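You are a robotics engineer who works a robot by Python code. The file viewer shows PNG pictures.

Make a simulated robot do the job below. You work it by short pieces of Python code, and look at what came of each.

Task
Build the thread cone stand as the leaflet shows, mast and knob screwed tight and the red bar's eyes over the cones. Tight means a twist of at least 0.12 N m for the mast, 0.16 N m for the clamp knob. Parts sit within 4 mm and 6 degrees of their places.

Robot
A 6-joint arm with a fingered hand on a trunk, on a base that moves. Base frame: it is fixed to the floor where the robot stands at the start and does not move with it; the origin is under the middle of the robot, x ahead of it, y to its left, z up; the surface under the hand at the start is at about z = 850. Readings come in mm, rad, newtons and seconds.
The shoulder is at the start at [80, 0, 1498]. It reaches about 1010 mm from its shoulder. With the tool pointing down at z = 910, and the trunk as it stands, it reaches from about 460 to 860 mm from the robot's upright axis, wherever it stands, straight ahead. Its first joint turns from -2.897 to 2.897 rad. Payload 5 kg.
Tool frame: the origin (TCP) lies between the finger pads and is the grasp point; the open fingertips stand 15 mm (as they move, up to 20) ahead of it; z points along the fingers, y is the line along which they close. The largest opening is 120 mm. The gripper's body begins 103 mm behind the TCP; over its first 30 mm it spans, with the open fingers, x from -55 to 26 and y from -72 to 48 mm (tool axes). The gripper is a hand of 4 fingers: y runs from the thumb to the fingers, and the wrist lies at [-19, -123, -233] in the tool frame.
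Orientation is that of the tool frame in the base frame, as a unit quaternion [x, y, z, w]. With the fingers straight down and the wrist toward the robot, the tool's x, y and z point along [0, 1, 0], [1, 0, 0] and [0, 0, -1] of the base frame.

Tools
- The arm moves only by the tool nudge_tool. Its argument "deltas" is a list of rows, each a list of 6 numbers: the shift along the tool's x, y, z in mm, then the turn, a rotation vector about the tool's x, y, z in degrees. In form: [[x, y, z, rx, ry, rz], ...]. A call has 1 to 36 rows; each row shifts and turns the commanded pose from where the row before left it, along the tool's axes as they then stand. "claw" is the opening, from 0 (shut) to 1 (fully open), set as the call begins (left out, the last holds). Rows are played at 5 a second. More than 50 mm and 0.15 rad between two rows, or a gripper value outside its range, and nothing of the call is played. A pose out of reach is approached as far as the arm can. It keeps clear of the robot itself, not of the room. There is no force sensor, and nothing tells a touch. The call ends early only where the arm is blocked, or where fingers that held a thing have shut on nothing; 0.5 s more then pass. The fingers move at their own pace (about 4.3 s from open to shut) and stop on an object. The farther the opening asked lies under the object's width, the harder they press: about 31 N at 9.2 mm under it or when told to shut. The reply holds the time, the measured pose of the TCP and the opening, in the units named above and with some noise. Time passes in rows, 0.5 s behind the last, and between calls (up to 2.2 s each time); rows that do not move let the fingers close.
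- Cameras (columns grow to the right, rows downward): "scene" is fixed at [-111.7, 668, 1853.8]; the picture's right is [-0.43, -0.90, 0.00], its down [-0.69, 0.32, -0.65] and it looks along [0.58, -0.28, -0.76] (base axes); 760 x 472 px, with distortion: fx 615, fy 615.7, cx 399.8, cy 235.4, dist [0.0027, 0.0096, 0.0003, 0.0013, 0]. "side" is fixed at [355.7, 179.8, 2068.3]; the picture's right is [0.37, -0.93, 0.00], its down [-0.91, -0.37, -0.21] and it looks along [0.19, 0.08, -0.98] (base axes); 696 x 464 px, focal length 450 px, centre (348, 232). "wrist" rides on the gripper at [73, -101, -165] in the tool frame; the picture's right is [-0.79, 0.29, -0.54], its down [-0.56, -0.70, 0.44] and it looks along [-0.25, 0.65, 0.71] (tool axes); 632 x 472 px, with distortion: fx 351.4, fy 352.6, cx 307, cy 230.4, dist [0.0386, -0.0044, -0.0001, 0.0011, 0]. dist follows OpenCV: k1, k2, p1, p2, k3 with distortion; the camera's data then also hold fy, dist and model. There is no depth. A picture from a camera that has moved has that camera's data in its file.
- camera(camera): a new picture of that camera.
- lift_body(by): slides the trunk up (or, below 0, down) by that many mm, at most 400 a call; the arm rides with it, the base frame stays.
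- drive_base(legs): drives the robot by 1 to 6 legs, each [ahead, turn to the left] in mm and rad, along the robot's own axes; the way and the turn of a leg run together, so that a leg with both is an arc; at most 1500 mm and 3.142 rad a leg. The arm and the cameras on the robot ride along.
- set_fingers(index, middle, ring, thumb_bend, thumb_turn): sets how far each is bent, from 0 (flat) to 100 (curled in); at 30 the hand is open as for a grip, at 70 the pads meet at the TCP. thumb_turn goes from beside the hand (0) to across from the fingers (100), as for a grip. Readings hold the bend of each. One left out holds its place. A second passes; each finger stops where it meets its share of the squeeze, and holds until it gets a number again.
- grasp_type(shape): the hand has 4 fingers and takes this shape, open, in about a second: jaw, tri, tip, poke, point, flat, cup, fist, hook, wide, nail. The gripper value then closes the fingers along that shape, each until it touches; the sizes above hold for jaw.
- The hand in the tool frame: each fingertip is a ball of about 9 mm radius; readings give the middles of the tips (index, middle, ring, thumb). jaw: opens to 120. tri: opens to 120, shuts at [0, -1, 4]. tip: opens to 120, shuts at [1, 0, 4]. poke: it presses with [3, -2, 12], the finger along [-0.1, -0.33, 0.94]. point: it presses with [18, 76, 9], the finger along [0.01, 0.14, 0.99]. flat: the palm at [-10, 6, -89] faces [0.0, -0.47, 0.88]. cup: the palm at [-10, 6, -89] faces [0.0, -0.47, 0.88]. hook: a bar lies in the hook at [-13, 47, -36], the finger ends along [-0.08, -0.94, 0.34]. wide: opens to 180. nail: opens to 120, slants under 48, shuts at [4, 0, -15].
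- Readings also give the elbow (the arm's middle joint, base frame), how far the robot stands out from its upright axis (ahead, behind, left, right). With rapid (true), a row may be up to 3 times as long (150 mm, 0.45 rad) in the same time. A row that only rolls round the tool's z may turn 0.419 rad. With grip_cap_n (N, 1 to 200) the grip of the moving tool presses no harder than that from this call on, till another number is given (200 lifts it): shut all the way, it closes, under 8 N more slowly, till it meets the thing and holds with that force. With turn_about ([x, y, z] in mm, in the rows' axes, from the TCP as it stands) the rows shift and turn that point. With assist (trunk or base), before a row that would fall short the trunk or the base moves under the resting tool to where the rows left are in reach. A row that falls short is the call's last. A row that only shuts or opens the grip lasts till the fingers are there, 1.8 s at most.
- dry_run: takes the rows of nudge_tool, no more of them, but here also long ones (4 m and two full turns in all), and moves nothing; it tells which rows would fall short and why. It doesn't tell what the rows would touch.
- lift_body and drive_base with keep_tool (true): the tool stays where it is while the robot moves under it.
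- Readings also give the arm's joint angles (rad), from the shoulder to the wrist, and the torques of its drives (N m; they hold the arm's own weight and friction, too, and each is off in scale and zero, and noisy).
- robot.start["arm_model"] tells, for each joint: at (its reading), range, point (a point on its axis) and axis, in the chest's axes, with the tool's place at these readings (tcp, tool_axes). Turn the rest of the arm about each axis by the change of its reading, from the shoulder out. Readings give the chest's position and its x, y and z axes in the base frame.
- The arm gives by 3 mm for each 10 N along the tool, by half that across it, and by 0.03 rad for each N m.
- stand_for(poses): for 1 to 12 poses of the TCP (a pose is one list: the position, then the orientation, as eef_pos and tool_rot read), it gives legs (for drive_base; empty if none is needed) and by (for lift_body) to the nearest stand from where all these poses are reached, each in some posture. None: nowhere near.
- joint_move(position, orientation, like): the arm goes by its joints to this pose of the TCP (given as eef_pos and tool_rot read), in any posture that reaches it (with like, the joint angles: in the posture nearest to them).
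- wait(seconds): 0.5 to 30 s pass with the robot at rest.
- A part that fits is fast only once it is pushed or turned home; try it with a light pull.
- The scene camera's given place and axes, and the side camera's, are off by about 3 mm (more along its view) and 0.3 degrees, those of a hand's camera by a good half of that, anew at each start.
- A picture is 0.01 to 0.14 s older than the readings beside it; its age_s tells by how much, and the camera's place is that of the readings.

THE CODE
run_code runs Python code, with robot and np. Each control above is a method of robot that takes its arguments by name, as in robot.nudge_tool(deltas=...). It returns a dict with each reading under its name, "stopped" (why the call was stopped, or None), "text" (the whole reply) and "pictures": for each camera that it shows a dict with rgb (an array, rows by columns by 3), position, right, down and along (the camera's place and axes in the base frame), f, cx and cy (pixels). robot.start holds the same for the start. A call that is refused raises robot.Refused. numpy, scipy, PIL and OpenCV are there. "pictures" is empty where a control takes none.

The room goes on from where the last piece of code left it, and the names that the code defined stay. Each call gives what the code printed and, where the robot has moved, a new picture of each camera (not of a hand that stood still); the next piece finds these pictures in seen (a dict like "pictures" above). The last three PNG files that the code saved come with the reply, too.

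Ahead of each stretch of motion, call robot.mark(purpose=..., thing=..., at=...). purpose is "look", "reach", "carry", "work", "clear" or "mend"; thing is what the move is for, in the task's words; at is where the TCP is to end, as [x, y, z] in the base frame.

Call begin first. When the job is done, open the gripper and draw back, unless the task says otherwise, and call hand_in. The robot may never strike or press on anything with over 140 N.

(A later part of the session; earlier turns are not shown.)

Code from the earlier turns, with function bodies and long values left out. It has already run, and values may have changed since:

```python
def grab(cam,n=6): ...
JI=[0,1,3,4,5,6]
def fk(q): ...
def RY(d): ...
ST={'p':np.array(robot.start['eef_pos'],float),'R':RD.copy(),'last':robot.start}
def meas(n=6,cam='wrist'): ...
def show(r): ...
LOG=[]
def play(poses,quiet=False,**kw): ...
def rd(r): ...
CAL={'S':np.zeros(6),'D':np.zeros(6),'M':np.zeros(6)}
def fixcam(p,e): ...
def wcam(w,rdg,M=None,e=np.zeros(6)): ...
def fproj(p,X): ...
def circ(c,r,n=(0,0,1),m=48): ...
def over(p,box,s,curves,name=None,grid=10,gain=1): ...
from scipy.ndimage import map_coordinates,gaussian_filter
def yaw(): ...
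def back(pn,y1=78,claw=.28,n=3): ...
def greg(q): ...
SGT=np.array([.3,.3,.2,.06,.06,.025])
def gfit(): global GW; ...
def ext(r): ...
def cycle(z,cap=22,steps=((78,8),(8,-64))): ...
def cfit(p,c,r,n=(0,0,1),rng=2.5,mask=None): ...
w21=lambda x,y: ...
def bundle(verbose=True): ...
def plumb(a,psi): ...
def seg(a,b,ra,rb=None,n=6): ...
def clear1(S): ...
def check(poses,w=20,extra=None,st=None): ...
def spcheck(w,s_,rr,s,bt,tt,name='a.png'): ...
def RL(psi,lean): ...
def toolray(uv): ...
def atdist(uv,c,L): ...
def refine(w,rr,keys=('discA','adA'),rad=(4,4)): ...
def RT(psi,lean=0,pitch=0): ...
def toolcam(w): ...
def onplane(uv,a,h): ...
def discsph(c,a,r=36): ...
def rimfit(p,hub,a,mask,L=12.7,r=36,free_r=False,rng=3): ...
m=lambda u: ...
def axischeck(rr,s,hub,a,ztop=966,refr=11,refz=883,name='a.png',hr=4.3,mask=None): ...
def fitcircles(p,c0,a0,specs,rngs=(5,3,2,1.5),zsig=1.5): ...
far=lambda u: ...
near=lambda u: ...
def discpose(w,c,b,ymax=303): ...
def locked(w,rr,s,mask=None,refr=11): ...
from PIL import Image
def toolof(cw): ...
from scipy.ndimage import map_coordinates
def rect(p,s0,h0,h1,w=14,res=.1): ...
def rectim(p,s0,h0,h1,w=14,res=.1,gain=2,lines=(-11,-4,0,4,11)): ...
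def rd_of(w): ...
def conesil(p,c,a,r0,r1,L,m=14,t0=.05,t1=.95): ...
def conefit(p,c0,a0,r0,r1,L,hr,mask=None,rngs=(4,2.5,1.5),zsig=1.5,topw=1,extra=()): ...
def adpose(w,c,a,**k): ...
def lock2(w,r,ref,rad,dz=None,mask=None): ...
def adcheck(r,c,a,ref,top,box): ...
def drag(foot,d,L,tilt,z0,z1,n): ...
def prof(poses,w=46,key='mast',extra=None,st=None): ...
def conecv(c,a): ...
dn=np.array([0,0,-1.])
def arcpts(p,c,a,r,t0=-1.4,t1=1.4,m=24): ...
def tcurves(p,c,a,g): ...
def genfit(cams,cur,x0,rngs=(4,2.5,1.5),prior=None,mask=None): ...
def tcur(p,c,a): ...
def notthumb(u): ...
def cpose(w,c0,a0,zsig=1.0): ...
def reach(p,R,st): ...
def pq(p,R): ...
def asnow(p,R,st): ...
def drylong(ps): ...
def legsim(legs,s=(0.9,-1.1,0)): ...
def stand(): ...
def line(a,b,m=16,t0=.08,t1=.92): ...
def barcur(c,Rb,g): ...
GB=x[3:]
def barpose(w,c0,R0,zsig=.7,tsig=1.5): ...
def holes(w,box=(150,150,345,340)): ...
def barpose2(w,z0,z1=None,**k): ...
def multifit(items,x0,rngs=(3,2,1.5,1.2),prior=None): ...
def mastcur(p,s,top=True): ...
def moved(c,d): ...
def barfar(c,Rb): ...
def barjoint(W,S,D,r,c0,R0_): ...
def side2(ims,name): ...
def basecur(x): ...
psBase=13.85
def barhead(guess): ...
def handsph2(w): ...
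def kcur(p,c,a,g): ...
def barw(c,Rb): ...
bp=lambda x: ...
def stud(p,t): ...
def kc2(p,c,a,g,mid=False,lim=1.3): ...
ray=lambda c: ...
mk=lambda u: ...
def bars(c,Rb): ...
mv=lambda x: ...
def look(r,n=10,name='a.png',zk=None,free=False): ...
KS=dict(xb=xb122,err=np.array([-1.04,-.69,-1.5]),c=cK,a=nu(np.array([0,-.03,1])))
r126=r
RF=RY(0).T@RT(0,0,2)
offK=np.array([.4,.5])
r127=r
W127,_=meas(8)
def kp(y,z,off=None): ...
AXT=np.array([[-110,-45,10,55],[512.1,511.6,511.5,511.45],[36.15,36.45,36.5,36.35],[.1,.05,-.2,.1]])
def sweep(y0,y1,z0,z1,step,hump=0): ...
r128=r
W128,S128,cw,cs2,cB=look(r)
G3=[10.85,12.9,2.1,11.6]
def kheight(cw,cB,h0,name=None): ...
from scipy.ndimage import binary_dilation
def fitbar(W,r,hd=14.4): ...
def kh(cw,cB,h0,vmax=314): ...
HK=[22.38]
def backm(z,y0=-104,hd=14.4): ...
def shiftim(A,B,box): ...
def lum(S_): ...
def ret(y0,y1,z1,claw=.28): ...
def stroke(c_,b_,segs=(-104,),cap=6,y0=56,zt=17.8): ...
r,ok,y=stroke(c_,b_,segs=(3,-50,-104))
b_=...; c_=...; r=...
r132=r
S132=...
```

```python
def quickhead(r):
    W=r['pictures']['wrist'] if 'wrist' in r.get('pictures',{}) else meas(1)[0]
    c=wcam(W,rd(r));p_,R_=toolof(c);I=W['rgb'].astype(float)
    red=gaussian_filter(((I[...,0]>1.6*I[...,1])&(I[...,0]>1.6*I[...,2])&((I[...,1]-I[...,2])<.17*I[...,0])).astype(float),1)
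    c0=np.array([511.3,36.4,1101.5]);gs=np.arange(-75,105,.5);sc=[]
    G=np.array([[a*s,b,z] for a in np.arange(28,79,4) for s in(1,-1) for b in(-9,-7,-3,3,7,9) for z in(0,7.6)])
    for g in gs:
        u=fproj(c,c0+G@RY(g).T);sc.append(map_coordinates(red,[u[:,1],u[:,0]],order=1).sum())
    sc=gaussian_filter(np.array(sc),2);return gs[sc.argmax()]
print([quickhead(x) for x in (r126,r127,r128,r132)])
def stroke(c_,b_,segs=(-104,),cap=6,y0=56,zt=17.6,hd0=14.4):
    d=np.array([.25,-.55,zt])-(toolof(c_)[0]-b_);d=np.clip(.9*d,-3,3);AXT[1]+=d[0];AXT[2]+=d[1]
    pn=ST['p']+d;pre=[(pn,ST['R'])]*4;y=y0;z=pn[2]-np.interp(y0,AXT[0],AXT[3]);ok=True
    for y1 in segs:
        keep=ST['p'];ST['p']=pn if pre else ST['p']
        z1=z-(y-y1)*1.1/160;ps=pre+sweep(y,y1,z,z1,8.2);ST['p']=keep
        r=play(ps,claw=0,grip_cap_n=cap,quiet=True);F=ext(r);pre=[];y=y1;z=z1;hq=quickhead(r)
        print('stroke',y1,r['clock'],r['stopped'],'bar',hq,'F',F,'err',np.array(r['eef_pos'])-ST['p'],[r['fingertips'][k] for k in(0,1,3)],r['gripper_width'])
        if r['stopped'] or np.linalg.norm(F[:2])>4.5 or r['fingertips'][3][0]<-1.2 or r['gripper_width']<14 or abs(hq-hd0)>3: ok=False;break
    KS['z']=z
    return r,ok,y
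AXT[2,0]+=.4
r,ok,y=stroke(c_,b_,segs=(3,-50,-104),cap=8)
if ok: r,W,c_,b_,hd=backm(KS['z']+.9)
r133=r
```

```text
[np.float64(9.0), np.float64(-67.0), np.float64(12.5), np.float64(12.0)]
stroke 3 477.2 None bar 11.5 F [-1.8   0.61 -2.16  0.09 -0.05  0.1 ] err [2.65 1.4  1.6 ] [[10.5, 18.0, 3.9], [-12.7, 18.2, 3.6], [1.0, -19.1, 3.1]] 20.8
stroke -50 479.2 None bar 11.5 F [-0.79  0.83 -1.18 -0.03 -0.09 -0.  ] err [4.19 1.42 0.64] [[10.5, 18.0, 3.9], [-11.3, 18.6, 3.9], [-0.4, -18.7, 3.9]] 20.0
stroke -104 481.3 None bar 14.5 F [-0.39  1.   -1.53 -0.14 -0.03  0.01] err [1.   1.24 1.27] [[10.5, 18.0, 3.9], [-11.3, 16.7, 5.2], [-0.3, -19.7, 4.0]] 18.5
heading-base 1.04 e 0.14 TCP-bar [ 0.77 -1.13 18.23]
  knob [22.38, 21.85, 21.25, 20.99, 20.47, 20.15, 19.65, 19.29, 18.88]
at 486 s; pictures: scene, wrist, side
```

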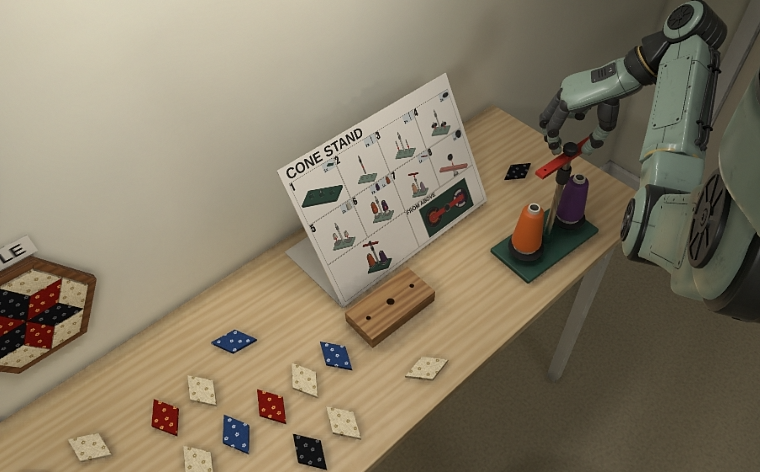

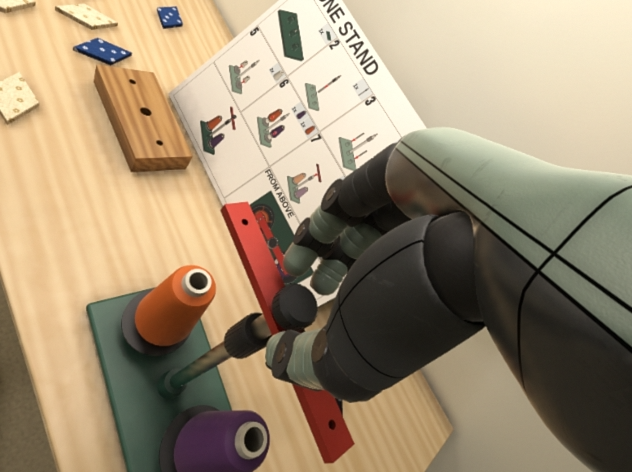

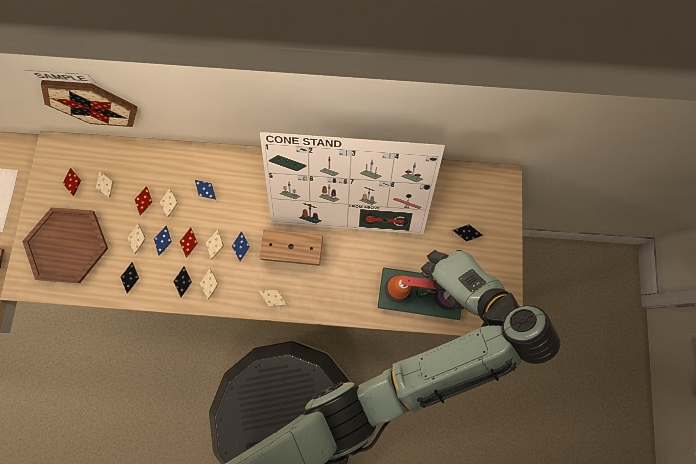

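```python
S133=grab('scene',24)
for box in ((488,235,540,285),(570,210,602,240),(533,163,555,182)):print(box,shiftim(S132,S133,box),shiftim(S128,S133,box))
show(r133)
```

```text
(488, 235, 540, 285) (array([-0.  , -0.01], dtype=float32), 1.0) (array([-0.03, -0.02], dtype=float32), 1.0)
(570, 210, 602, 240) (array([-0.  ,  0.01], dtype=float32), 1.0) (array([-0.02, -0.03], dtype=float32), 1.0)
(533, 163, 555, 182) (array([-0.  ,  0.01], dtype=float32), 1.0) (array([-0.01,  0.  ], dtype=float32), 1.0)
t 485.7 stop None pos [510.7, 34.9, 1120.5] err [ 1.99 -0.31  2.77] rerr [0.65 0.05 0.29] w 32.3
  tips [[12.1, 25.6, 5.5], [-10.9, 27.2, 4.8], [-33.0, -8.8, -65.3], [-1.5, -27.4, 4.0]] bend [59.0, 58.0, 95.0, 60.0, 100.0]
  q [1.309, 0.667, 0.0, 1.276, 0.745, -1.958, -1.44] tq [-0.01, 24.81, 0.62, 9.05, 1.6, 0.01, 0.28] chest [-62.9, 287.6, 1556.3] elbow [214.1, 135.5, 1260.4]
at 486 s; pictures: none, as the robot has not moved
```

```python
r,ok,y=stroke(c_,b_,segs=(16,-24,-64,-104),cap=8,hd0=12.6)
if ok: r,W,c_,b_,hd=backm(KS['z']+.6)
r134=r
```

```text
stroke 16 488.9 None bar 12.5 F [-0.78  0.9  -0.04 -0.01  0.16  0.05] err [1.97 1.06 2.57] [[10.6, 18.0, 4.8], [-12.3, 18.0, 5.1], [-0.1, -19.1, 4.8]] 16.2
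stroke -24 490.6 None bar 12.0 F [-0.08  3.05  0.69  0.14  0.05  0.09] err [2.26 0.99 2.63] [[10.6, 18.0, 4.8], [-12.3, 18.0, 5.1], [-0.1, -19.1, 4.8]] 16.2
stroke -64 492.7 None bar 11.5 F [-0.64  1.11 -2.43 -0.02  0.02  0.05] err [2.63 0.91 0.9 ] [[11.6, 16.9, 3.3], [-11.3, 17.0, 4.5], [-2.2, -17.8, 3.8]] 16.0
at 493 s; pictures: scene, wrist, side
```

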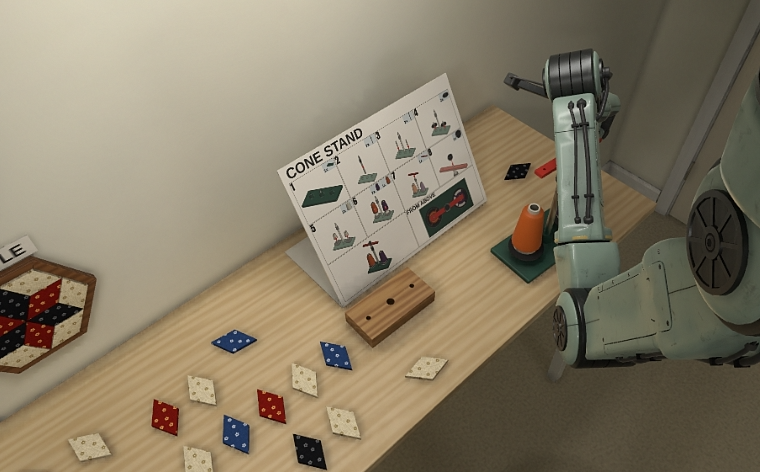

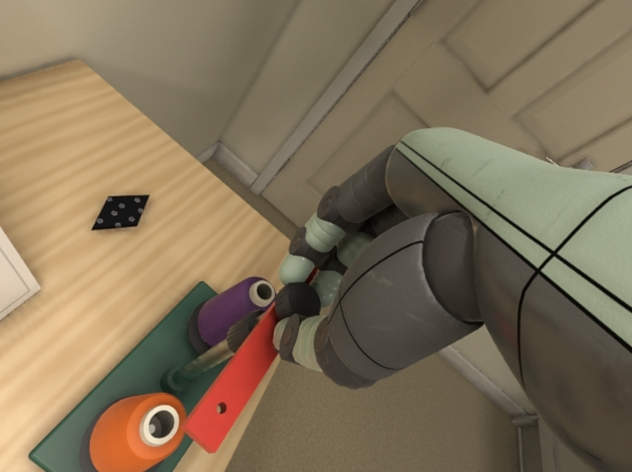

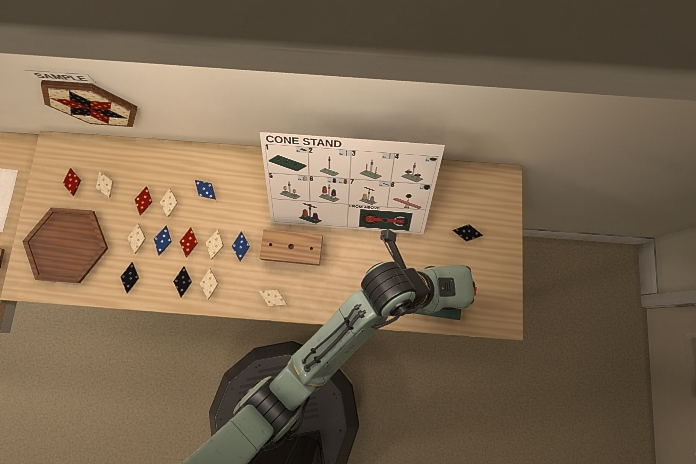

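```python
W134,_=meas(12);S134=grab('scene',24)
for box in ((488,235,540,285),(533,163,552,182)):print(box,shiftim(S133,S134,box))
side2([over(toolcam(W_),(255,245,345,375),7,[],gain=1.9) for W_ in (W127,W134)],'a.png')
show(r134)
# the mast's tightening, for comparison
for l in LOG:
    x=l[2]
    if x['shape']=='tri' and x['clock']<140 and x['gripper_width']<25 and 'joint torques' in x:
        print(x['clock'],round(np.degrees(np.arctan2(l[1][1,1],l[1][0,1]))),x['gripper_width'],[x['fingertips'][k] for k in(0,1,3)],np.round(ext(x),2))
```

```text
(488, 235, 540, 285) (array([0.02, 0.05], dtype=float32), 1.0)
(533, 163, 552, 182) (array([-0.8 , -0.81], dtype=float32), 0.986)
t 492.7 stop None pos [510.8, 38.3, 1117.2] err [2.63 0.91 0.9 ] rerr [ 0.36 -0.04  0.02] w 16.0
  tips [[11.6, 16.9, 3.3], [-11.3, 17.0, 4.5], [-32.5, -4.8, -77.8], [-2.2, -17.8, 3.8]] bend [65.0, 65.0, 100.0, 65.0, 100.0]
  q [0.967, 0.328, 0.0, 1.855, -0.419, -1.628, 0.569] tq [0.65, 21.06, 0.68, 11.02, -0.58, 1.91, 0.4] chest [-62.4, 289.2, 1556.3] elbow [157.7, 263.6, 1181.2]
8.1 25 16.4 [[11.2, 17.1, 5.0], [-11.1, 17.0, 4.7], [-0.5, -17.4, 3.1]] [ 0.39  0.35 -0.58  0.02 -0.04 -0.01]
11.9 70 15.7 [[11.2, 17.1, 5.0], [-11.6, 16.3, 3.5], [-0.2, -16.7, 2.8]] [ 0.08 -0.22 -1.81  0.11 -0.07  0.  ]
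12.8 70 15.7 [[11.2, 17.1, 5.0], [-11.6, 16.3, 3.5], [-0.2, -16.7, 2.8]] [-0.6   0.34 -1.34 -0.07 -0.05 -0.06]
13.5 70 15.7 [[11.2, 17.1, 5.0], [-11.6, 16.3, 3.5], [-0.2, -16.7, 2.8]] [-0.82  0.05 -1.11 -0.02 -0.05 -0.06]
14.5 70 15.7 [[11.2, 17.1, 5.0], [-11.6, 16.3, 3.5], [-0.2, -16.7, 2.8]] [-0.3  -0.39 -0.06  0.01  0.07  0.01]
15.1 70 15.9 [[11.6, 15.8, 5.7], [-11.6, 16.3, 3.5], [-0.6, -17.0, 3.3]] [ 1.95 -1.13  4.23 -0.04  0.04 -0.03]
17.4 8 16.3 [[11.4, 16.0, 3.7], [-11.6, 16.3, 3.5], [-1.3, -17.9, 3.0]] [-0.52  0.07  3.15  0.03  0.12  0.  ]
19.9 -62 16.3 [[11.4, 16.0, 3.7], [-12.1, 15.5, 4.1], [0.7, -18.6, 3.2]] [-0.31  3.31  3.25 -0.06 -0.14  0.08]
24.7 78 17.1 [[11.3, 16.6, 5.2], [-11.0, 15.6, 4.5], [0.5, -18.1, 2.9]] [ 0.73 -0.52 -1.76  0.01  0.06  0.06]
29.0 -64 16.2 [[10.9, 15.8, 4.6], [-12.6, 16.4, 4.2], [-0.9, -17.8, 2.6]] [ 0.93  3.19 -1.66  0.03  0.08  0.05]
34.7 78 14.8 [[11.6, 15.2, 4.8], [-10.9, 14.3, 4.0], [-0.4, -18.9, 3.1]] [ 0.63  0.27 -0.85  0.04 -0.02 -0.02]
38.9 -64 14.9 [[10.8, 15.1, 4.9], [-11.8, 14.6, 4.7], [-0.4, -18.9, 3.1]] [ 1.71  1.65  2.98 -0.01 -0.1   0.16]
44.6 78 16.3 [[11.3, 15.6, 4.8], [-11.7, 15.3, 3.9], [-0.1, -18.7, 2.7]] [ 0.61 -0.97 -1.36  0.04  0.04  0.04]
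48.9 -64 14.7 [[11.3, 15.6, 4.8], [-11.7, 15.3, 3.9], [-1.5, -17.9, 3.4]] [-1.16 -0.18 -3.11  0.08 -0.07  0.14]
54.8 78 15.1 [[12.4, 17.2, 4.3], [-11.3, 14.5, 4.2], [1.3, -16.9, 3.4]] [ 1.53 -1.24 -0.54  0.01  0.14  0.04]
56.1 54 15.3 [[11.6, 15.4, 4.1], [-11.3, 14.5, 4.2], [-0.1, -15.9, 3.0]] [ 1.49 -3.8  -0.22  0.16  0.05  0.15]
57.4 30 15.3 [[11.6, 15.4, 4.1], [-10.9, 14.1, 5.4], [-0.1, -15.9, 3.0]] [-0.62 -0.87  0.24  0.09  0.05  0.11]
58.7 -2 15.3 [[11.6, 15.4, 4.1], [-11.6, 15.4, 3.8], [-0.1, -15.9, 3.0]] [-3.02 -0.8   0.33  0.07  0.07  0.12]
60.0 -34 15.2 [[11.6, 15.4, 4.1], [-11.4, 13.9, 3.8], [1.3, -16.9, 2.9]] [-4.3  -0.31  2.32 -0.04 -0.03  0.06]
61.3 -64 15.2 [[11.6, 15.4, 4.1], [-11.4, 13.9, 3.8], [0.7, -17.7, 2.7]] [-4.02  3.94  1.16 -0.07 -0.07  0.09]
66.6 78 13.2 [[12.2, 14.3, 3.9], [-10.5, 16.2, 5.1], [-0.3, -18.2, 2.5]] [-0.14  0.45 -1.47  0.06  0.06  0.06]
68.4 30 13.8 [[12.2, 14.3, 3.9], [-10.5, 16.2, 5.1], [0.2, -17.7, 3.1]] [-0.81  0.21 -2.95  0.08  0.16  0.11]
70.0 -18 13.3 [[12.2, 14.3, 3.9], [-10.3, 14.8, 4.5], [0.8, -18.2, 2.5]] [-2.78  3.58 -2.29  0.05 -0.03 -0.01]
71.7 -64 13.2 [[12.2, 14.3, 3.9], [-12.6, 16.0, 3.6], [0.8, -18.2, 2.5]] [ 2.29  3.11 -2.79  0.04 -0.03  0.09]
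77.2 78 15.6 [[12.0, 14.1, 5.5], [-11.8, 16.4, 4.2], [1.5, -18.3, 3.2]] [-1.02 -0.37 -1.94 -0.07  0.04 -0.03]
79.6 8 14.5 [[11.6, 13.0, 5.0], [-11.8, 16.4, 4.2], [-0.2, -17.6, 2.8]] [-2.61  3.55 -3.17  0.07  0.16  0.1 ]
81.9 -64 14.4 [[11.2, 12.3, 4.6], [-12.2, 14.9, 4.8], [-0.2, -17.6, 2.8]] [ 0.15  3.81 -3.39  0.06 -0.05  0.14]
87.4 78 14.1 [[10.6, 15.3, 5.2], [-11.5, 16.4, 4.9], [0.1, -17.7, 3.6]] [ 0.16  0.07 -0.43 -0.02  0.02  0.02]
89.3 30 14.6 [[11.7, 15.3, 3.6], [-11.4, 15.2, 4.8], [0.1, -17.7, 3.6]] [-2.97  1.47 -0.11  0.11  0.14  0.16]
91.1 -18 13.9 [[10.9, 14.4, 4.1], [-10.6, 14.5, 5.3], [0.1, -17.7, 3.6]] [-1.97  4.23 -2.61 -0.08  0.1  -0.09]
93.0 -64 14.0 [[10.9, 14.4, 4.1], [-11.9, 14.9, 5.2], [0.1, -17.7, 3.6]] [ 1.85  4.06 -2.8  -0.02 -0.13  0.06]
98.4 78 14.3 [[11.7, 15.7, 4.6], [-12.6, 15.4, 5.2], [0.2, -18.9, 4.6]] [ 0.41 -0.23 -1.06 -0.03 -0.01 -0.04]
102.7 -64 14.7 [[10.7, 15.1, 5.1], [-12.6, 15.4, 5.2], [0.4, -19.0, 3.1]] [ 0.63  0.17 -0.85 -0.02 -0.   -0.01]
108.6 78 15.7 [[11.0, 16.0, 4.0], [-11.0, 15.0, 5.4], [0.2, -18.9, 2.6]] [ 0.27 -0.73  0.11  0.01  0.1   0.05]
112.9 -64 16.1 [[11.0, 16.0, 4.0], [-12.5, 15.6, 4.2], [0.2, -18.9, 2.6]] [ 2.1  -0.15 -2.61 -0.05 -0.15  0.11]
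118.8 78 15.7 [[10.8, 13.7, 6.0], [-10.6, 13.5, 5.1], [-0.4, -19.1, 2.5]] [ 0.17  0.74 -0.84  0.03  0.02 -0.01]
121.2 20 14.1 [[11.6, 11.4, 4.2], [-11.9, 15.2, 5.3], [-3.7, -18.9, 2.7]] [-0.27  2.36 -0.29 -0.03  0.09  0.21]
124.1 -64 6.6 [[11.3, 5.6, 2.9], [-11.7, 10.8, 4.4], [3.3, -7.0, -0.1]] [10.22 -7.49  4.2   0.02 -0.03  0.32]
126.4 -64 0.3 [[11.8, 4.5, 4.0], [-10.8, 10.7, 6.2], [1.9, -4.0, 1.0]] [ 7.14 -9.72  0.42 -0.03  0.05  0.14]
at 493 s; pictures: a.png
```

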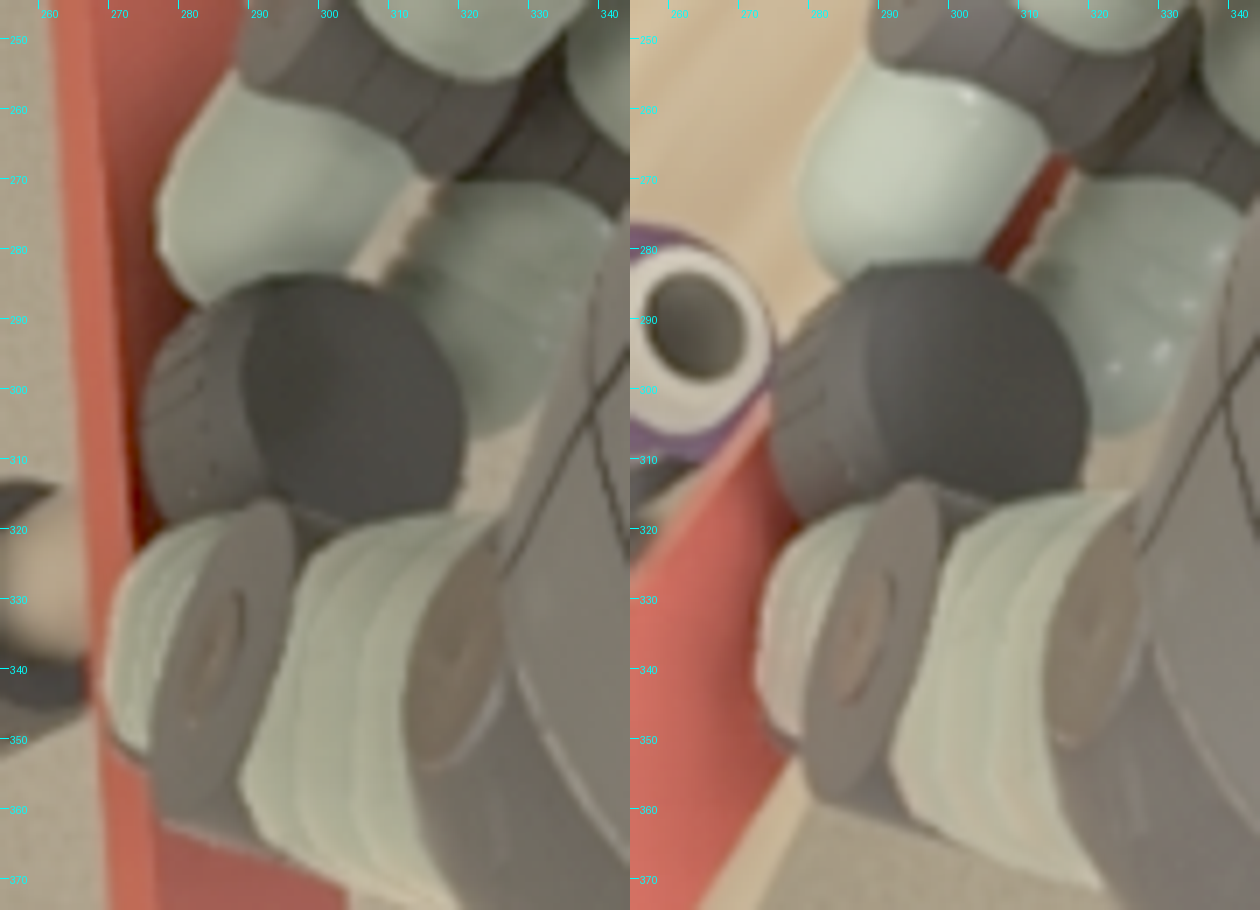

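```python
d=robot.dry_run(deltas=[[0,0,0,0,0,0]]);print(d.keys());print(robot.camera(camera='wrist').keys())
rows=[]
for l in LOG:
    x=l[2]
    if x['clock']>384:
        q=np.array(x['joint angles']);res_=np.array(x['joint torques'])[JI]-greg(q)@GW;t,Rr,pts,axs=fk(q)
        print(x['clock'],round(np.degrees(np.arctan2(l[1][1,1],l[1][0,1]))),x['gripper_width'],np.round(res_,2),'axz',np.round(axs[:,2],2),x['fingertips'][3][0])
print(SGT,JI)
```

```text
dict_keys(['stopped', 'text', 'every row is in reach', 'fingertips at the last pose, as now bent (base frame)', 'pictures'])
dict_keys(['stopped', 'text', 'taken', 'pictures'])
385.0 50 17.7 [-0.36 -0.28  0.43 -0.01 -0.01  0.02] axz [-1.   -0.   -0.    0.48 -0.6  -0.78] 1.0
386.3 50 17.7 [-0.14  0.18  0.21  0.04  0.02  0.  ] axz [-1.   -0.   -0.    0.42 -0.61 -0.78] 1.0
387.5 50 17.8 [-0.27 -0.21  0.01  0.01  0.09 -0.04] axz [-1.   -0.   -0.    0.41 -0.61 -0.78] 1.0
388.1 50 17.8 [-0.46  0.75  0.61  0.11  0.26 -0.02] axz [-1.   -0.   -0.    0.4  -0.61 -0.78] 0.0
389.0 50 17.8 [ 0.21 -2.4  -0.68 -0.41  0.18 -0.12] axz [-1.   -0.   -0.    0.4  -0.61 -0.78] 0.0
390.7 10 17.7 [ 0.04 -1.05 -0.6  -0.45 -0.01 -0.08] axz [-1.   -0.   -0.    0.53 -0.42 -0.78] 0.0
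392.9 -45 16.7 [-0.19 -2.39 -1.9  -0.17 -0.72 -0.02] axz [-1.   -0.   -0.    0.59  0.14 -0.78] 0.6
395.2 -103 16.6 [-0.04 -3.52 -1.24  0.28 -0.76 -0.03] axz [-1.   -0.   -0.    0.49  0.58 -0.78] 0.0
399.2 56 33.3 [-0.31  0.55  0.01  0.02  0.07  0.05] axz [-1.   -0.   -0.    0.37 -0.63 -0.78] 0.0
405.3 -104 16.2 [0.22 1.44 0.5  0.02 0.09 0.01] axz [-1.   -0.   -0.    0.48  0.59 -0.78] 0.7
409.8 56 33.0 [-0.03 -0.24  0.41 -0.    0.1   0.04] axz [-1.   -0.   -0.    0.37 -0.63 -0.78] 0.0
415.8 -104 16.8 [-1.84  1.22  0.36  0.37 -0.22 -0.03] axz [-1.   -0.   -0.    0.49  0.59 -0.78] 0.0
420.0 56 33.0 [-0.08 -0.31  0.31  0.03  0.08  0.03] axz [-1.   -0.   -0.    0.37 -0.62 -0.78] 0.3
425.3 -104 16.0 [-0.49  1.08  0.28  0.09  0.62  0.18] axz [-1.   -0.   -0.    0.48  0.58 -0.78] 0.3
429.7 56 32.3 [-0.3  -0.44  0.29 -0.   -0.11  0.03] axz [-1.   -0.   -0.    0.37 -0.62 -0.78] -0.2
435.1 -104 17.2 [-1.27  2.28  0.52  0.25  0.81  0.2 ] axz [-1.   -0.   -0.    0.48  0.59 -0.78] 0.0
439.5 56 33.2 [-0.14 -0.07  0.56 -0.    0.08  0.03] axz [-1.   -0.   -0.    0.37 -0.62 -0.78] -0.1
442.9 -24 16.6 [-0.97 -0.05  0.31  0.24  0.02  0.03] axz [-1.   -0.   -0.    0.59 -0.09 -0.78] 0.1
445.6 -104 15.4 [-0.44  0.83  0.18  0.36  0.22  0.05] axz [-1.   -0.   -0.    0.48  0.59 -0.78] 0.0
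450.2 56 33.0 [ 0.12 -0.34  0.46  0.    0.11  0.03] axz [-1.   -0.   -0.    0.37 -0.63 -0.77] -1.0
453.5 3 17.4 [-1.43  1.21  1.34  0.49  0.64  0.14] axz [-1.   -0.   -0.    0.55 -0.36 -0.78] 1.0
455.5 -50 17.3 [-2.    2.07  0.77  0.49  0.46  0.18] axz [-1.   -0.   -0.    0.59  0.2  -0.78] 1.0
457.3 -104 17.6 [-1.02  2.67  1.09 -0.02  0.44  0.15] axz [-1.   -0.   -0.    0.49  0.58 -0.78] 1.0
462.2 56 32.8 [-0.13 -0.4   0.42  0.02  0.06  0.03] axz [-1.   -0.   -0.    0.37 -0.63 -0.78] 0.0
465.1 3 20.0 [-0.13  1.21  0.14 -0.28  0.28 -0.06] axz [-1.   -0.   -0.    0.55 -0.36 -0.78] 0.3
467.1 -50 20.3 [ 0.04  1.43  0.68 -0.21  0.4   0.03] axz [-1.   -0.   -0.    0.59  0.2  -0.78] 0.1
469.1 -104 20.9 [ 1.51  1.31  0.23 -0.52  0.25  0.12] axz [-1.   -0.   -0.    0.49  0.58 -0.78] 1.0
473.6 56 35.0 [ 0.12 -0.36  0.36  0.08 -0.07  0.04] axz [-1.   -0.   -0.    0.37 -0.63 -0.77] -0.2
477.2 3 20.8 [-0.4   2.03  1.07  0.09  0.69  0.04] axz [-1.   -0.   -0.    0.55 -0.37 -0.78] 1.0
479.2 -50 20.0 [ 0.15  1.41  0.34 -0.12  0.29  0.  ] axz [-1.   -0.   -0.    0.59  0.2  -0.78] -0.4
481.3 -104 18.5 [ 0.7   1.41  0.42 -0.18  0.19  0.02] axz [-1.   -0.   -0.    0.48  0.58 -0.78] -0.3
485.7 56 32.3 [-0.15  0.    0.09  0.1  -0.11 -0.01] axz [-1.   -0.   -0.    0.36 -0.63 -0.77] -1.5
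488.9 16 16.2 [ 0.57  0.21  0.39 -0.    0.47 -0.02] axz [-1.   -0.   -0.    0.52 -0.46 -0.78] -0.1
490.6 -24 16.2 [ 1.35  0.07  0.14 -0.85  0.47 -0.11] axz [-1.   -0.   -0.    0.58 -0.1  -0.78] -0.1
492.7 -64 16.0 [ 0.51  1.85  1.11 -0.29  0.52  0.11] axz [-1.   -0.   -0.    0.57  0.33 -0.78] -2.2
[0.3  0.3  0.2  0.06 0.06 0.03] [0, 1, 3, 4, 5, 6]
at 493 s; pictures: scene, wrist, side
```

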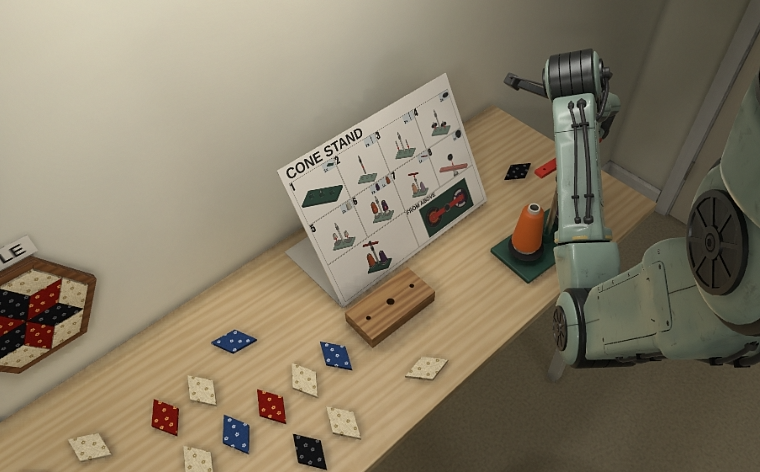

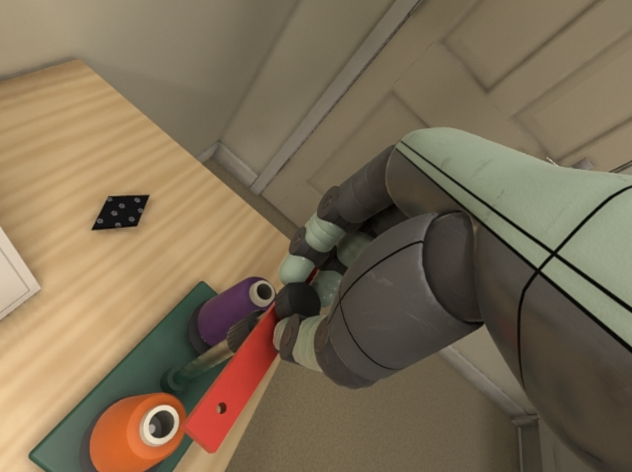

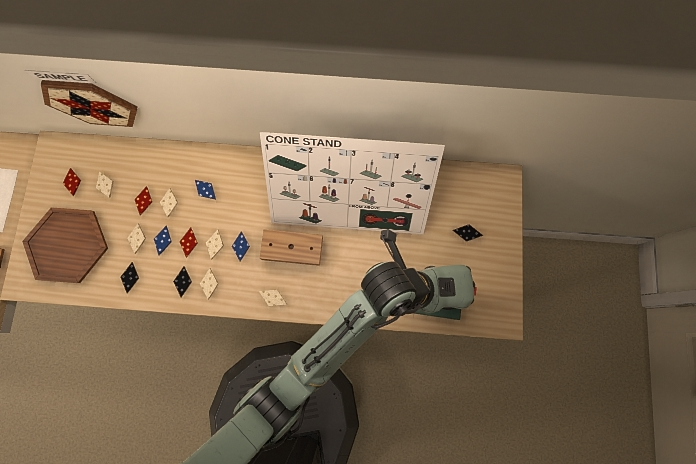

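```python
def barany(p,c,Rb):
    ex_,ey_,ez_=Rb.T;L,w,t,d,r0,r1=GB;v=(p['position']-c)@ey_;vx=(p['position']-c)@ex_;out=[circ(c+d*ex_,r1+.1,ez_,16),circ(c-d*ex_,r1+.1,ez_,16)]
    for s in(1,-1):
        z=t if s*v>w else 0
        for k in(1,-1):out.append(line(c+s*w*ey_+z*ez_+k*14*ex_,c+s*w*ey_+z*ez_+k*78*ex_))
    z=t if vx>L else 0
    out.append(line(c+L*ex_+z*ez_-w*ey_,c+L*ex_+z*ez_+w*ey_,8));return out
def fitbar2(W,r,hd,name=None):
    cw=wcam(W,rd(r));I=W['rgb'].astype(float);red=binary_dilation((I[...,0]>1.6*I[...,1])&(I[...,0]>1.6*I[...,2]),iterations=2)
    def msk(u):
        ui=np.clip(np.round(u).astype(int),0,[631,471]);return red[ui[:,1],ui[:,0]]&(u[:,1]<468)
    c00=np.array([511.3,36.4,1101.5])
    f=lambda x:(c00+x[:3],RY(x[3]))
    x,e=multifit([(lambda x:cw,lambda p,x:barany(p,*f(x)),msk,1,1.2)],[0,0,0,hd],rngs=(4,3,2,1.5,1.2),prior=lambda x:x[:3]/5)
    cB=f(x)[0];print('heading-base',round(x[3]-psBase,2),'e',round(e,2),x[:3],'TCP-bar',toolof(cw)[0]-cB)
    if name: over(cw,(150,190,370,470),4,barany(cw,*f(x))+[circ(cB+[0,0,18.5],10.85)],name,gain=1.5)
    return cw,cB,x[3]
_=fitbar2(W127,r127,14.4,'a.png');c_,b_,hd=fitbar2(W134,r134,12.2,'b.png')
```

```text
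heading-base 0.47 e 0.16 [ 1.31 -0.03  1.44] TCP-bar [-0.61  1.03 18.16]
heading-base -1.13 e 0.13 [1.74 0.95 1.71] TCP-bar [-2.24  0.95 13.99]
at 493 s; pictures: a.png, b.png
```

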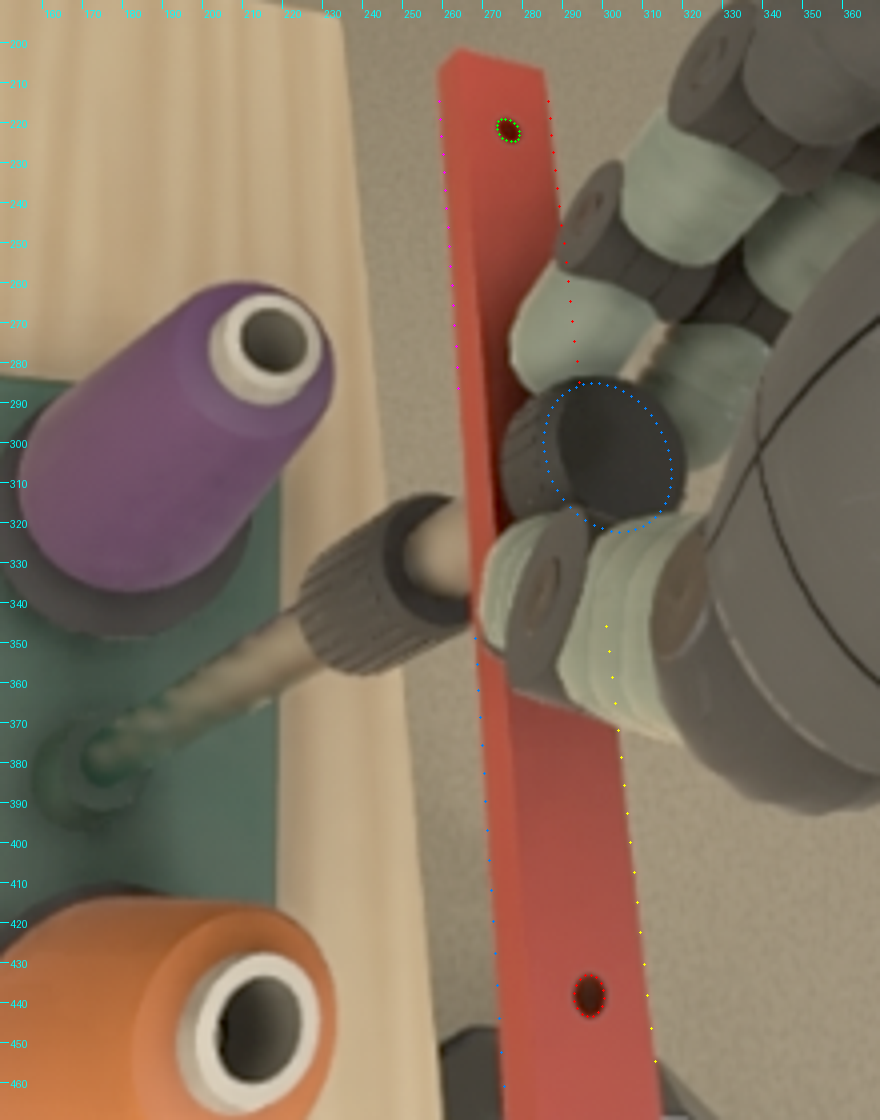

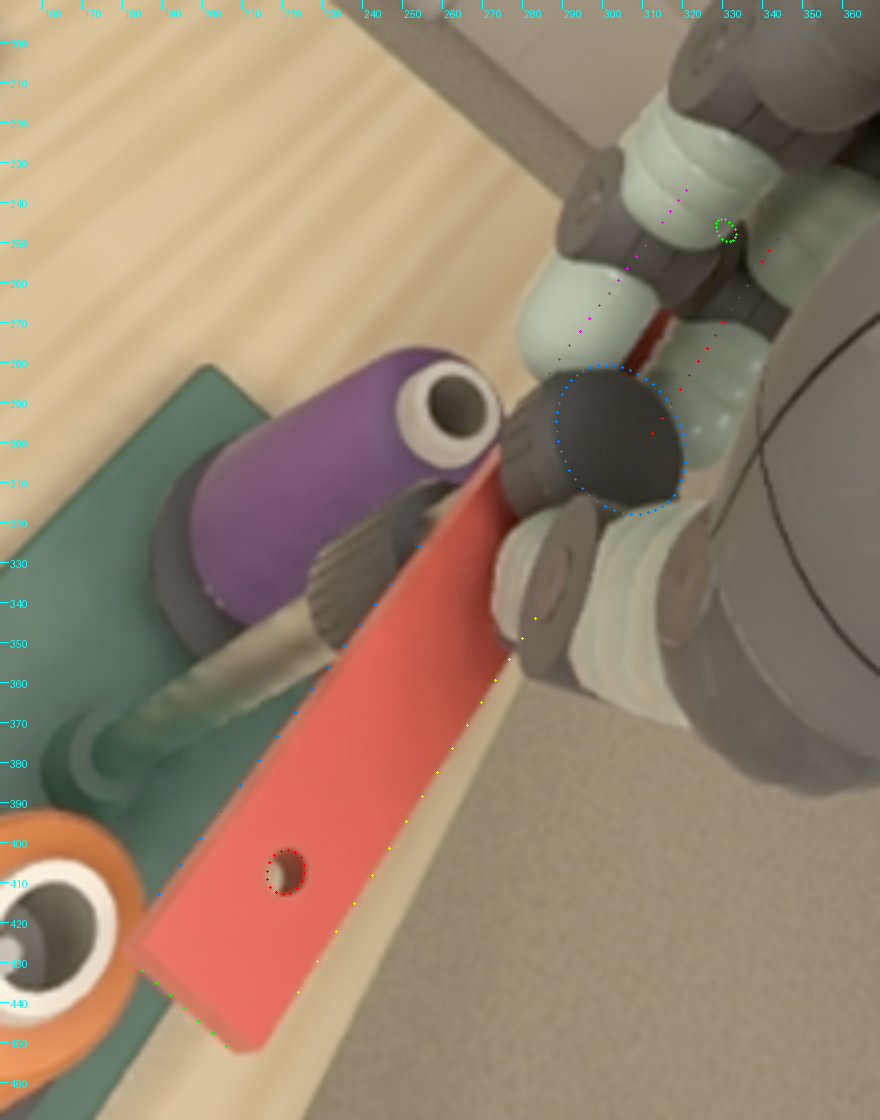

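```python
HIST=[(-64,W134,S134,r134)]
def tight(dy,cap,d=(0,0,0),n=3,pre=0):
    y0=yaw();d=np.array(d,float);ax=ST['p']+RY(y0)@np.r_[offK,0]
    ps=[(ST['p']+d,ST['R'])]*pre+[(ax+d*(1 if pre else t)-RY(y0+dy*t)@np.r_[offK,0],RY(y0+dy*t)@RF) for t in np.linspace(0,1,n+1)[1:]]
    r=play(ps,claw=0,grip_cap_n=cap,quiet=True);F=ext(r)
    print(round(yaw(),1),r['clock'],r['stopped'],'F',F,'err',np.array(r['eef_pos'])-ST['p'],[r['fingertips'][k] for k in(0,1,3)],r['gripper_width'])
    W,_=meas(12);S=grab('scene',12);KS['hd']=fitbar2(W,r,KS['hd']+dy*.3,'b.png')[2]
    for box in ((488,235,525,285),):print(box,shiftim(S133,S,box))
    side2([over(toolcam(W_),(255,245,345,375),7,[],gain=2.1) for W_ in (HIST[-1][1],W)],'a.png');HIST.append((yaw(),W,S,r));return r
KS['hd']=hd;print(yaw())
r=tight(-5,12,d=(0,.3,0))
```

```text
-64.0
-69.0 493.6 None F [-1.82  1.48 -4.67  0.05 -0.1   0.25] err [2.5  0.26 1.2 ] [[11.2, 17.5, 4.9], [-11.3, 17.0, 4.5], [-2.2, -17.8, 3.8]] 14.5
heading-base -1.71 e 0.13 [1.89 0.63 1.1 ] TCP-bar [-2.49  0.97 14.9 ]
(488, 235, 525, 285) (array([0.01, 0.02], dtype=float32), 1.0)
at 494 s; pictures: scene, wrist, side, b.png, a.png
```

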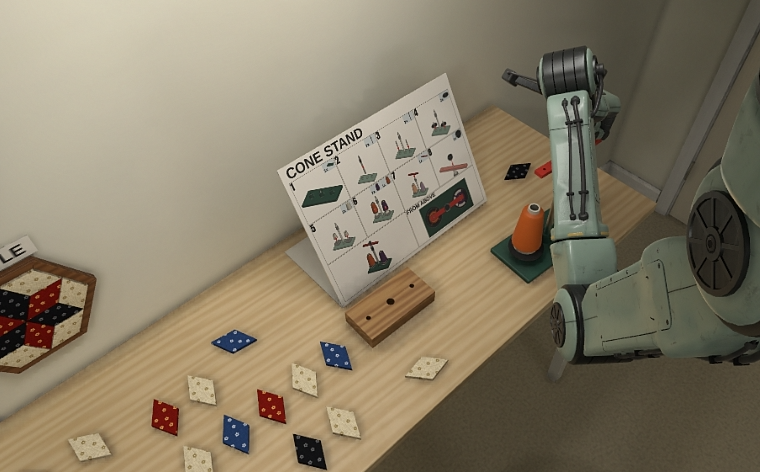

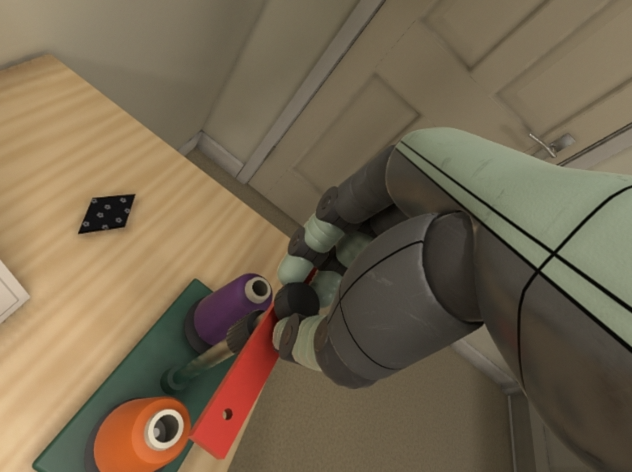

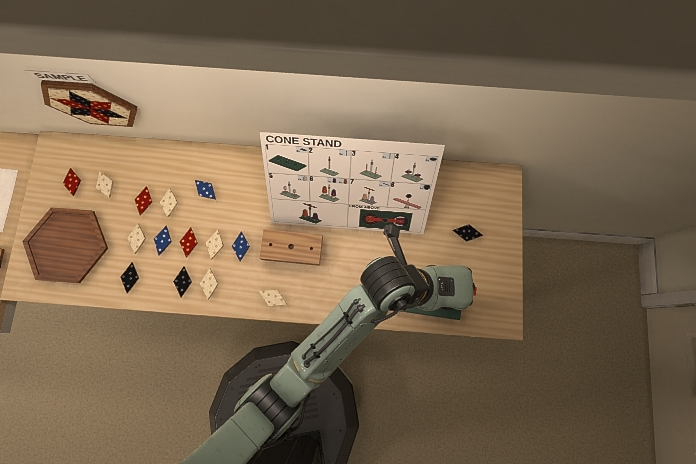

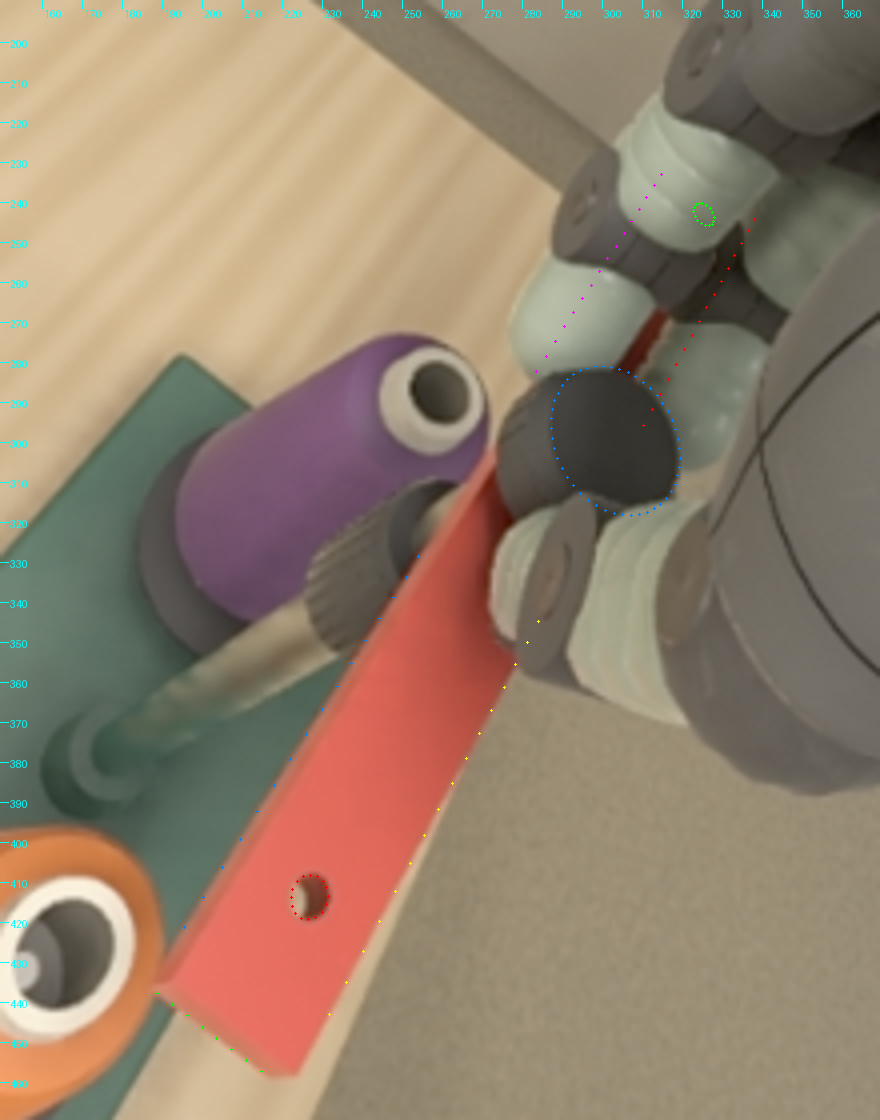

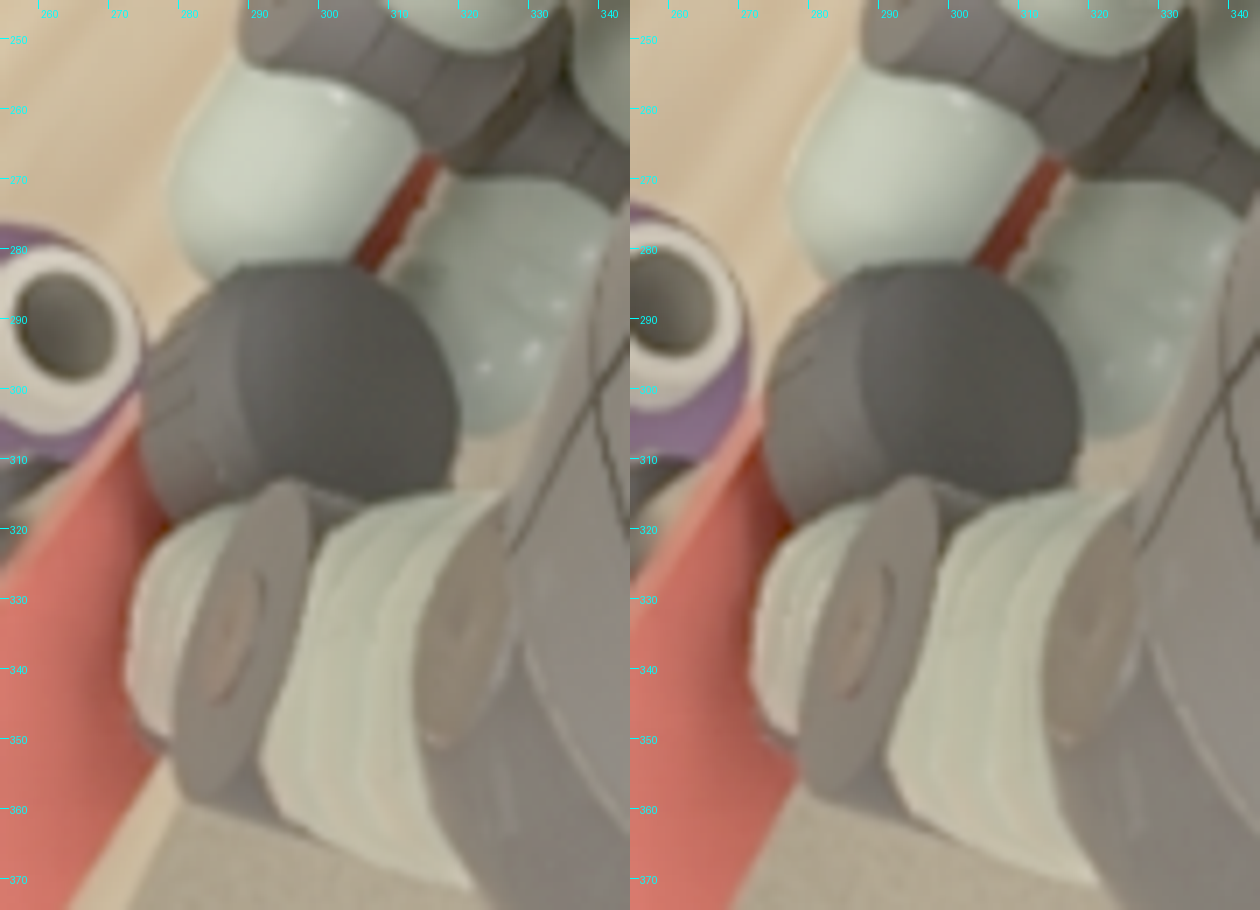

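```python
def unwrap(cw,ctr,rad,zs,span=80,res=.25,a0=None):
    v=cw['position']-ctr;a0=np.degrees(np.arctan2(v[1],v[0])) if a0 is None else a0
    an=a0+np.arange(-span,span,res);I=np.asarray(cw['f32']).mean(2)
    P=np.array([[ctr+[rad*np.cos(np.radians(a)),rad*np.sin(np.radians(a)),z] for a in an] for z in zs]);u=fproj(cw,P.reshape(-1,3))
    return an,map_coordinates(I,[u[:,1],u[:,0]],order=3).reshape(len(zs),-1)
def locks(W,r,hd):
    cw,cB,hd=fitbar2(W,r,hd)
    x,e=genfit([cw],lambda p,x:kc2(p,cB+[x[0],x[1],18.5],dn,G3)[:3],[0,0],rngs=(2.5,1.5,1.2),mask=lambda u:u[:,1]<311)
    kt=cB+[x[0],x[1],18.5]
    sl=lambda p,x:list(conesil(p,cB+[x[0],x[1],-7.9-25.5],dn,12,12,31,8,.35,.9))+[arcpts(p,cB+[x[0],x[1],-7.9-56.5],dn,12,-1.3,1.3)]
    x2,e2=genfit([cw],sl,[0,0],rngs=(2.5,1.5,1.2));print(x,e,x2,e2)
    return cw,kt,cB+[x2[0],x2[1],-7.9-25.5]
def strips(items,a0):
    ims=[];out=[]
    for cw,kt,sc in items:
        an,A=unwrap(cw,kt,12.8,np.arange(-2.5,-11.5,-.1),a0=a0,span=100);an,B=unwrap(cw,sc,12,np.arange(-4,-30,-.3),a0=a0,span=100)
        row=[]
        for X in(A,B):
            Y=X-gaussian_filter(X,(0,24));row.append(np.clip(128+Y/np.maximum(gaussian_filter(X,(0,24)),8)*900,0,255).astype(np.uint8)[:86])
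        ims.append(np.vstack([np.hstack([row[0],np.zeros((86,20),np.uint8),row[1]]),np.zeros((6,1620),np.uint8)]));out.append((an,A,B))
    Image.fromarray(np.vstack(ims)).save('a.png');return out
IT=[locks(W127,r127,14.4),locks(W134,r134,12.7),locks(HIST[-1][1],HIST[-1][3],12.1)]
o=strips(IT,85)
```

```text
heading-base 0.47 e 0.16 [ 1.31 -0.03  1.44] TCP-bar [-0.61  1.03 18.16]
[-0.28  0.87] 0.47744672961484735 [0.29 0.68] 0.10492962469648695
heading-base -1.13 e 0.13 [1.73 0.94 1.67] TCP-bar [-2.23  0.96 14.03]
[-0.37  0.95] 0.18463104434723157 [-0.25  1.02] 0.2034761062794487
heading-base -1.7 e 0.13 [1.88 0.62 1.05] TCP-bar [-2.48  0.98 14.95]
[-0.25  0.56] 0.10737572703737944 [-0.19  0.74] 0.18588658450363138
at 494 s; pictures: a.png
```

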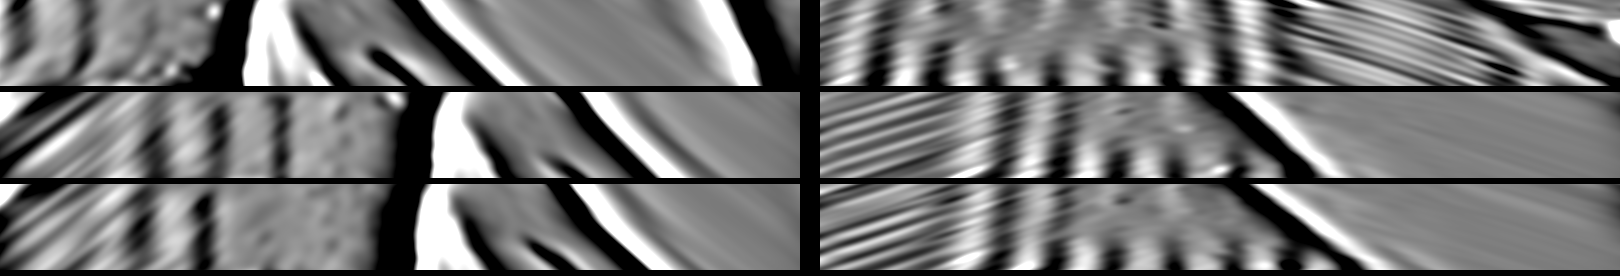

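```python
r=tight(-7,18,d=(-.5,.4,-2.),n=4)
IT.append(locks(HIST[-1][1],r,KS['hd']));o=strips(IT[1:],80)
side2([over(toolcam(h[1]),(255,245,345,375),7,[],gain=2.1) for h in HIST[-2:]],'c.png')
```

```text
-76.0 494.6 None F [-0.99  1.03 -0.48  0.02 -0.1   0.27] err [ 4.56 -0.2   2.8 ] [[11.3, 17.2, 4.3], [-11.8, 16.0, 3.9], [-0.8, -16.5, 3.4]] 16.0
heading-base -1.68 e 0.14 [3.06 0.05 1.32] TCP-bar [-2.06  1.55 14.28]
(488, 235, 525, 285) (array([-0.03, -0.03], dtype=float32), 1.0)
heading-base -1.77 e 0.13 [1.83 3.8  0.42] TCP-bar [-0.83 -2.2  15.18]
[ 0.85 -4.12] 0.13598673813576792 [0.25 0.01] 0.16616711676633825
at 495 s; pictures: scene, wrist, side, b.png, a.png, c.png
```

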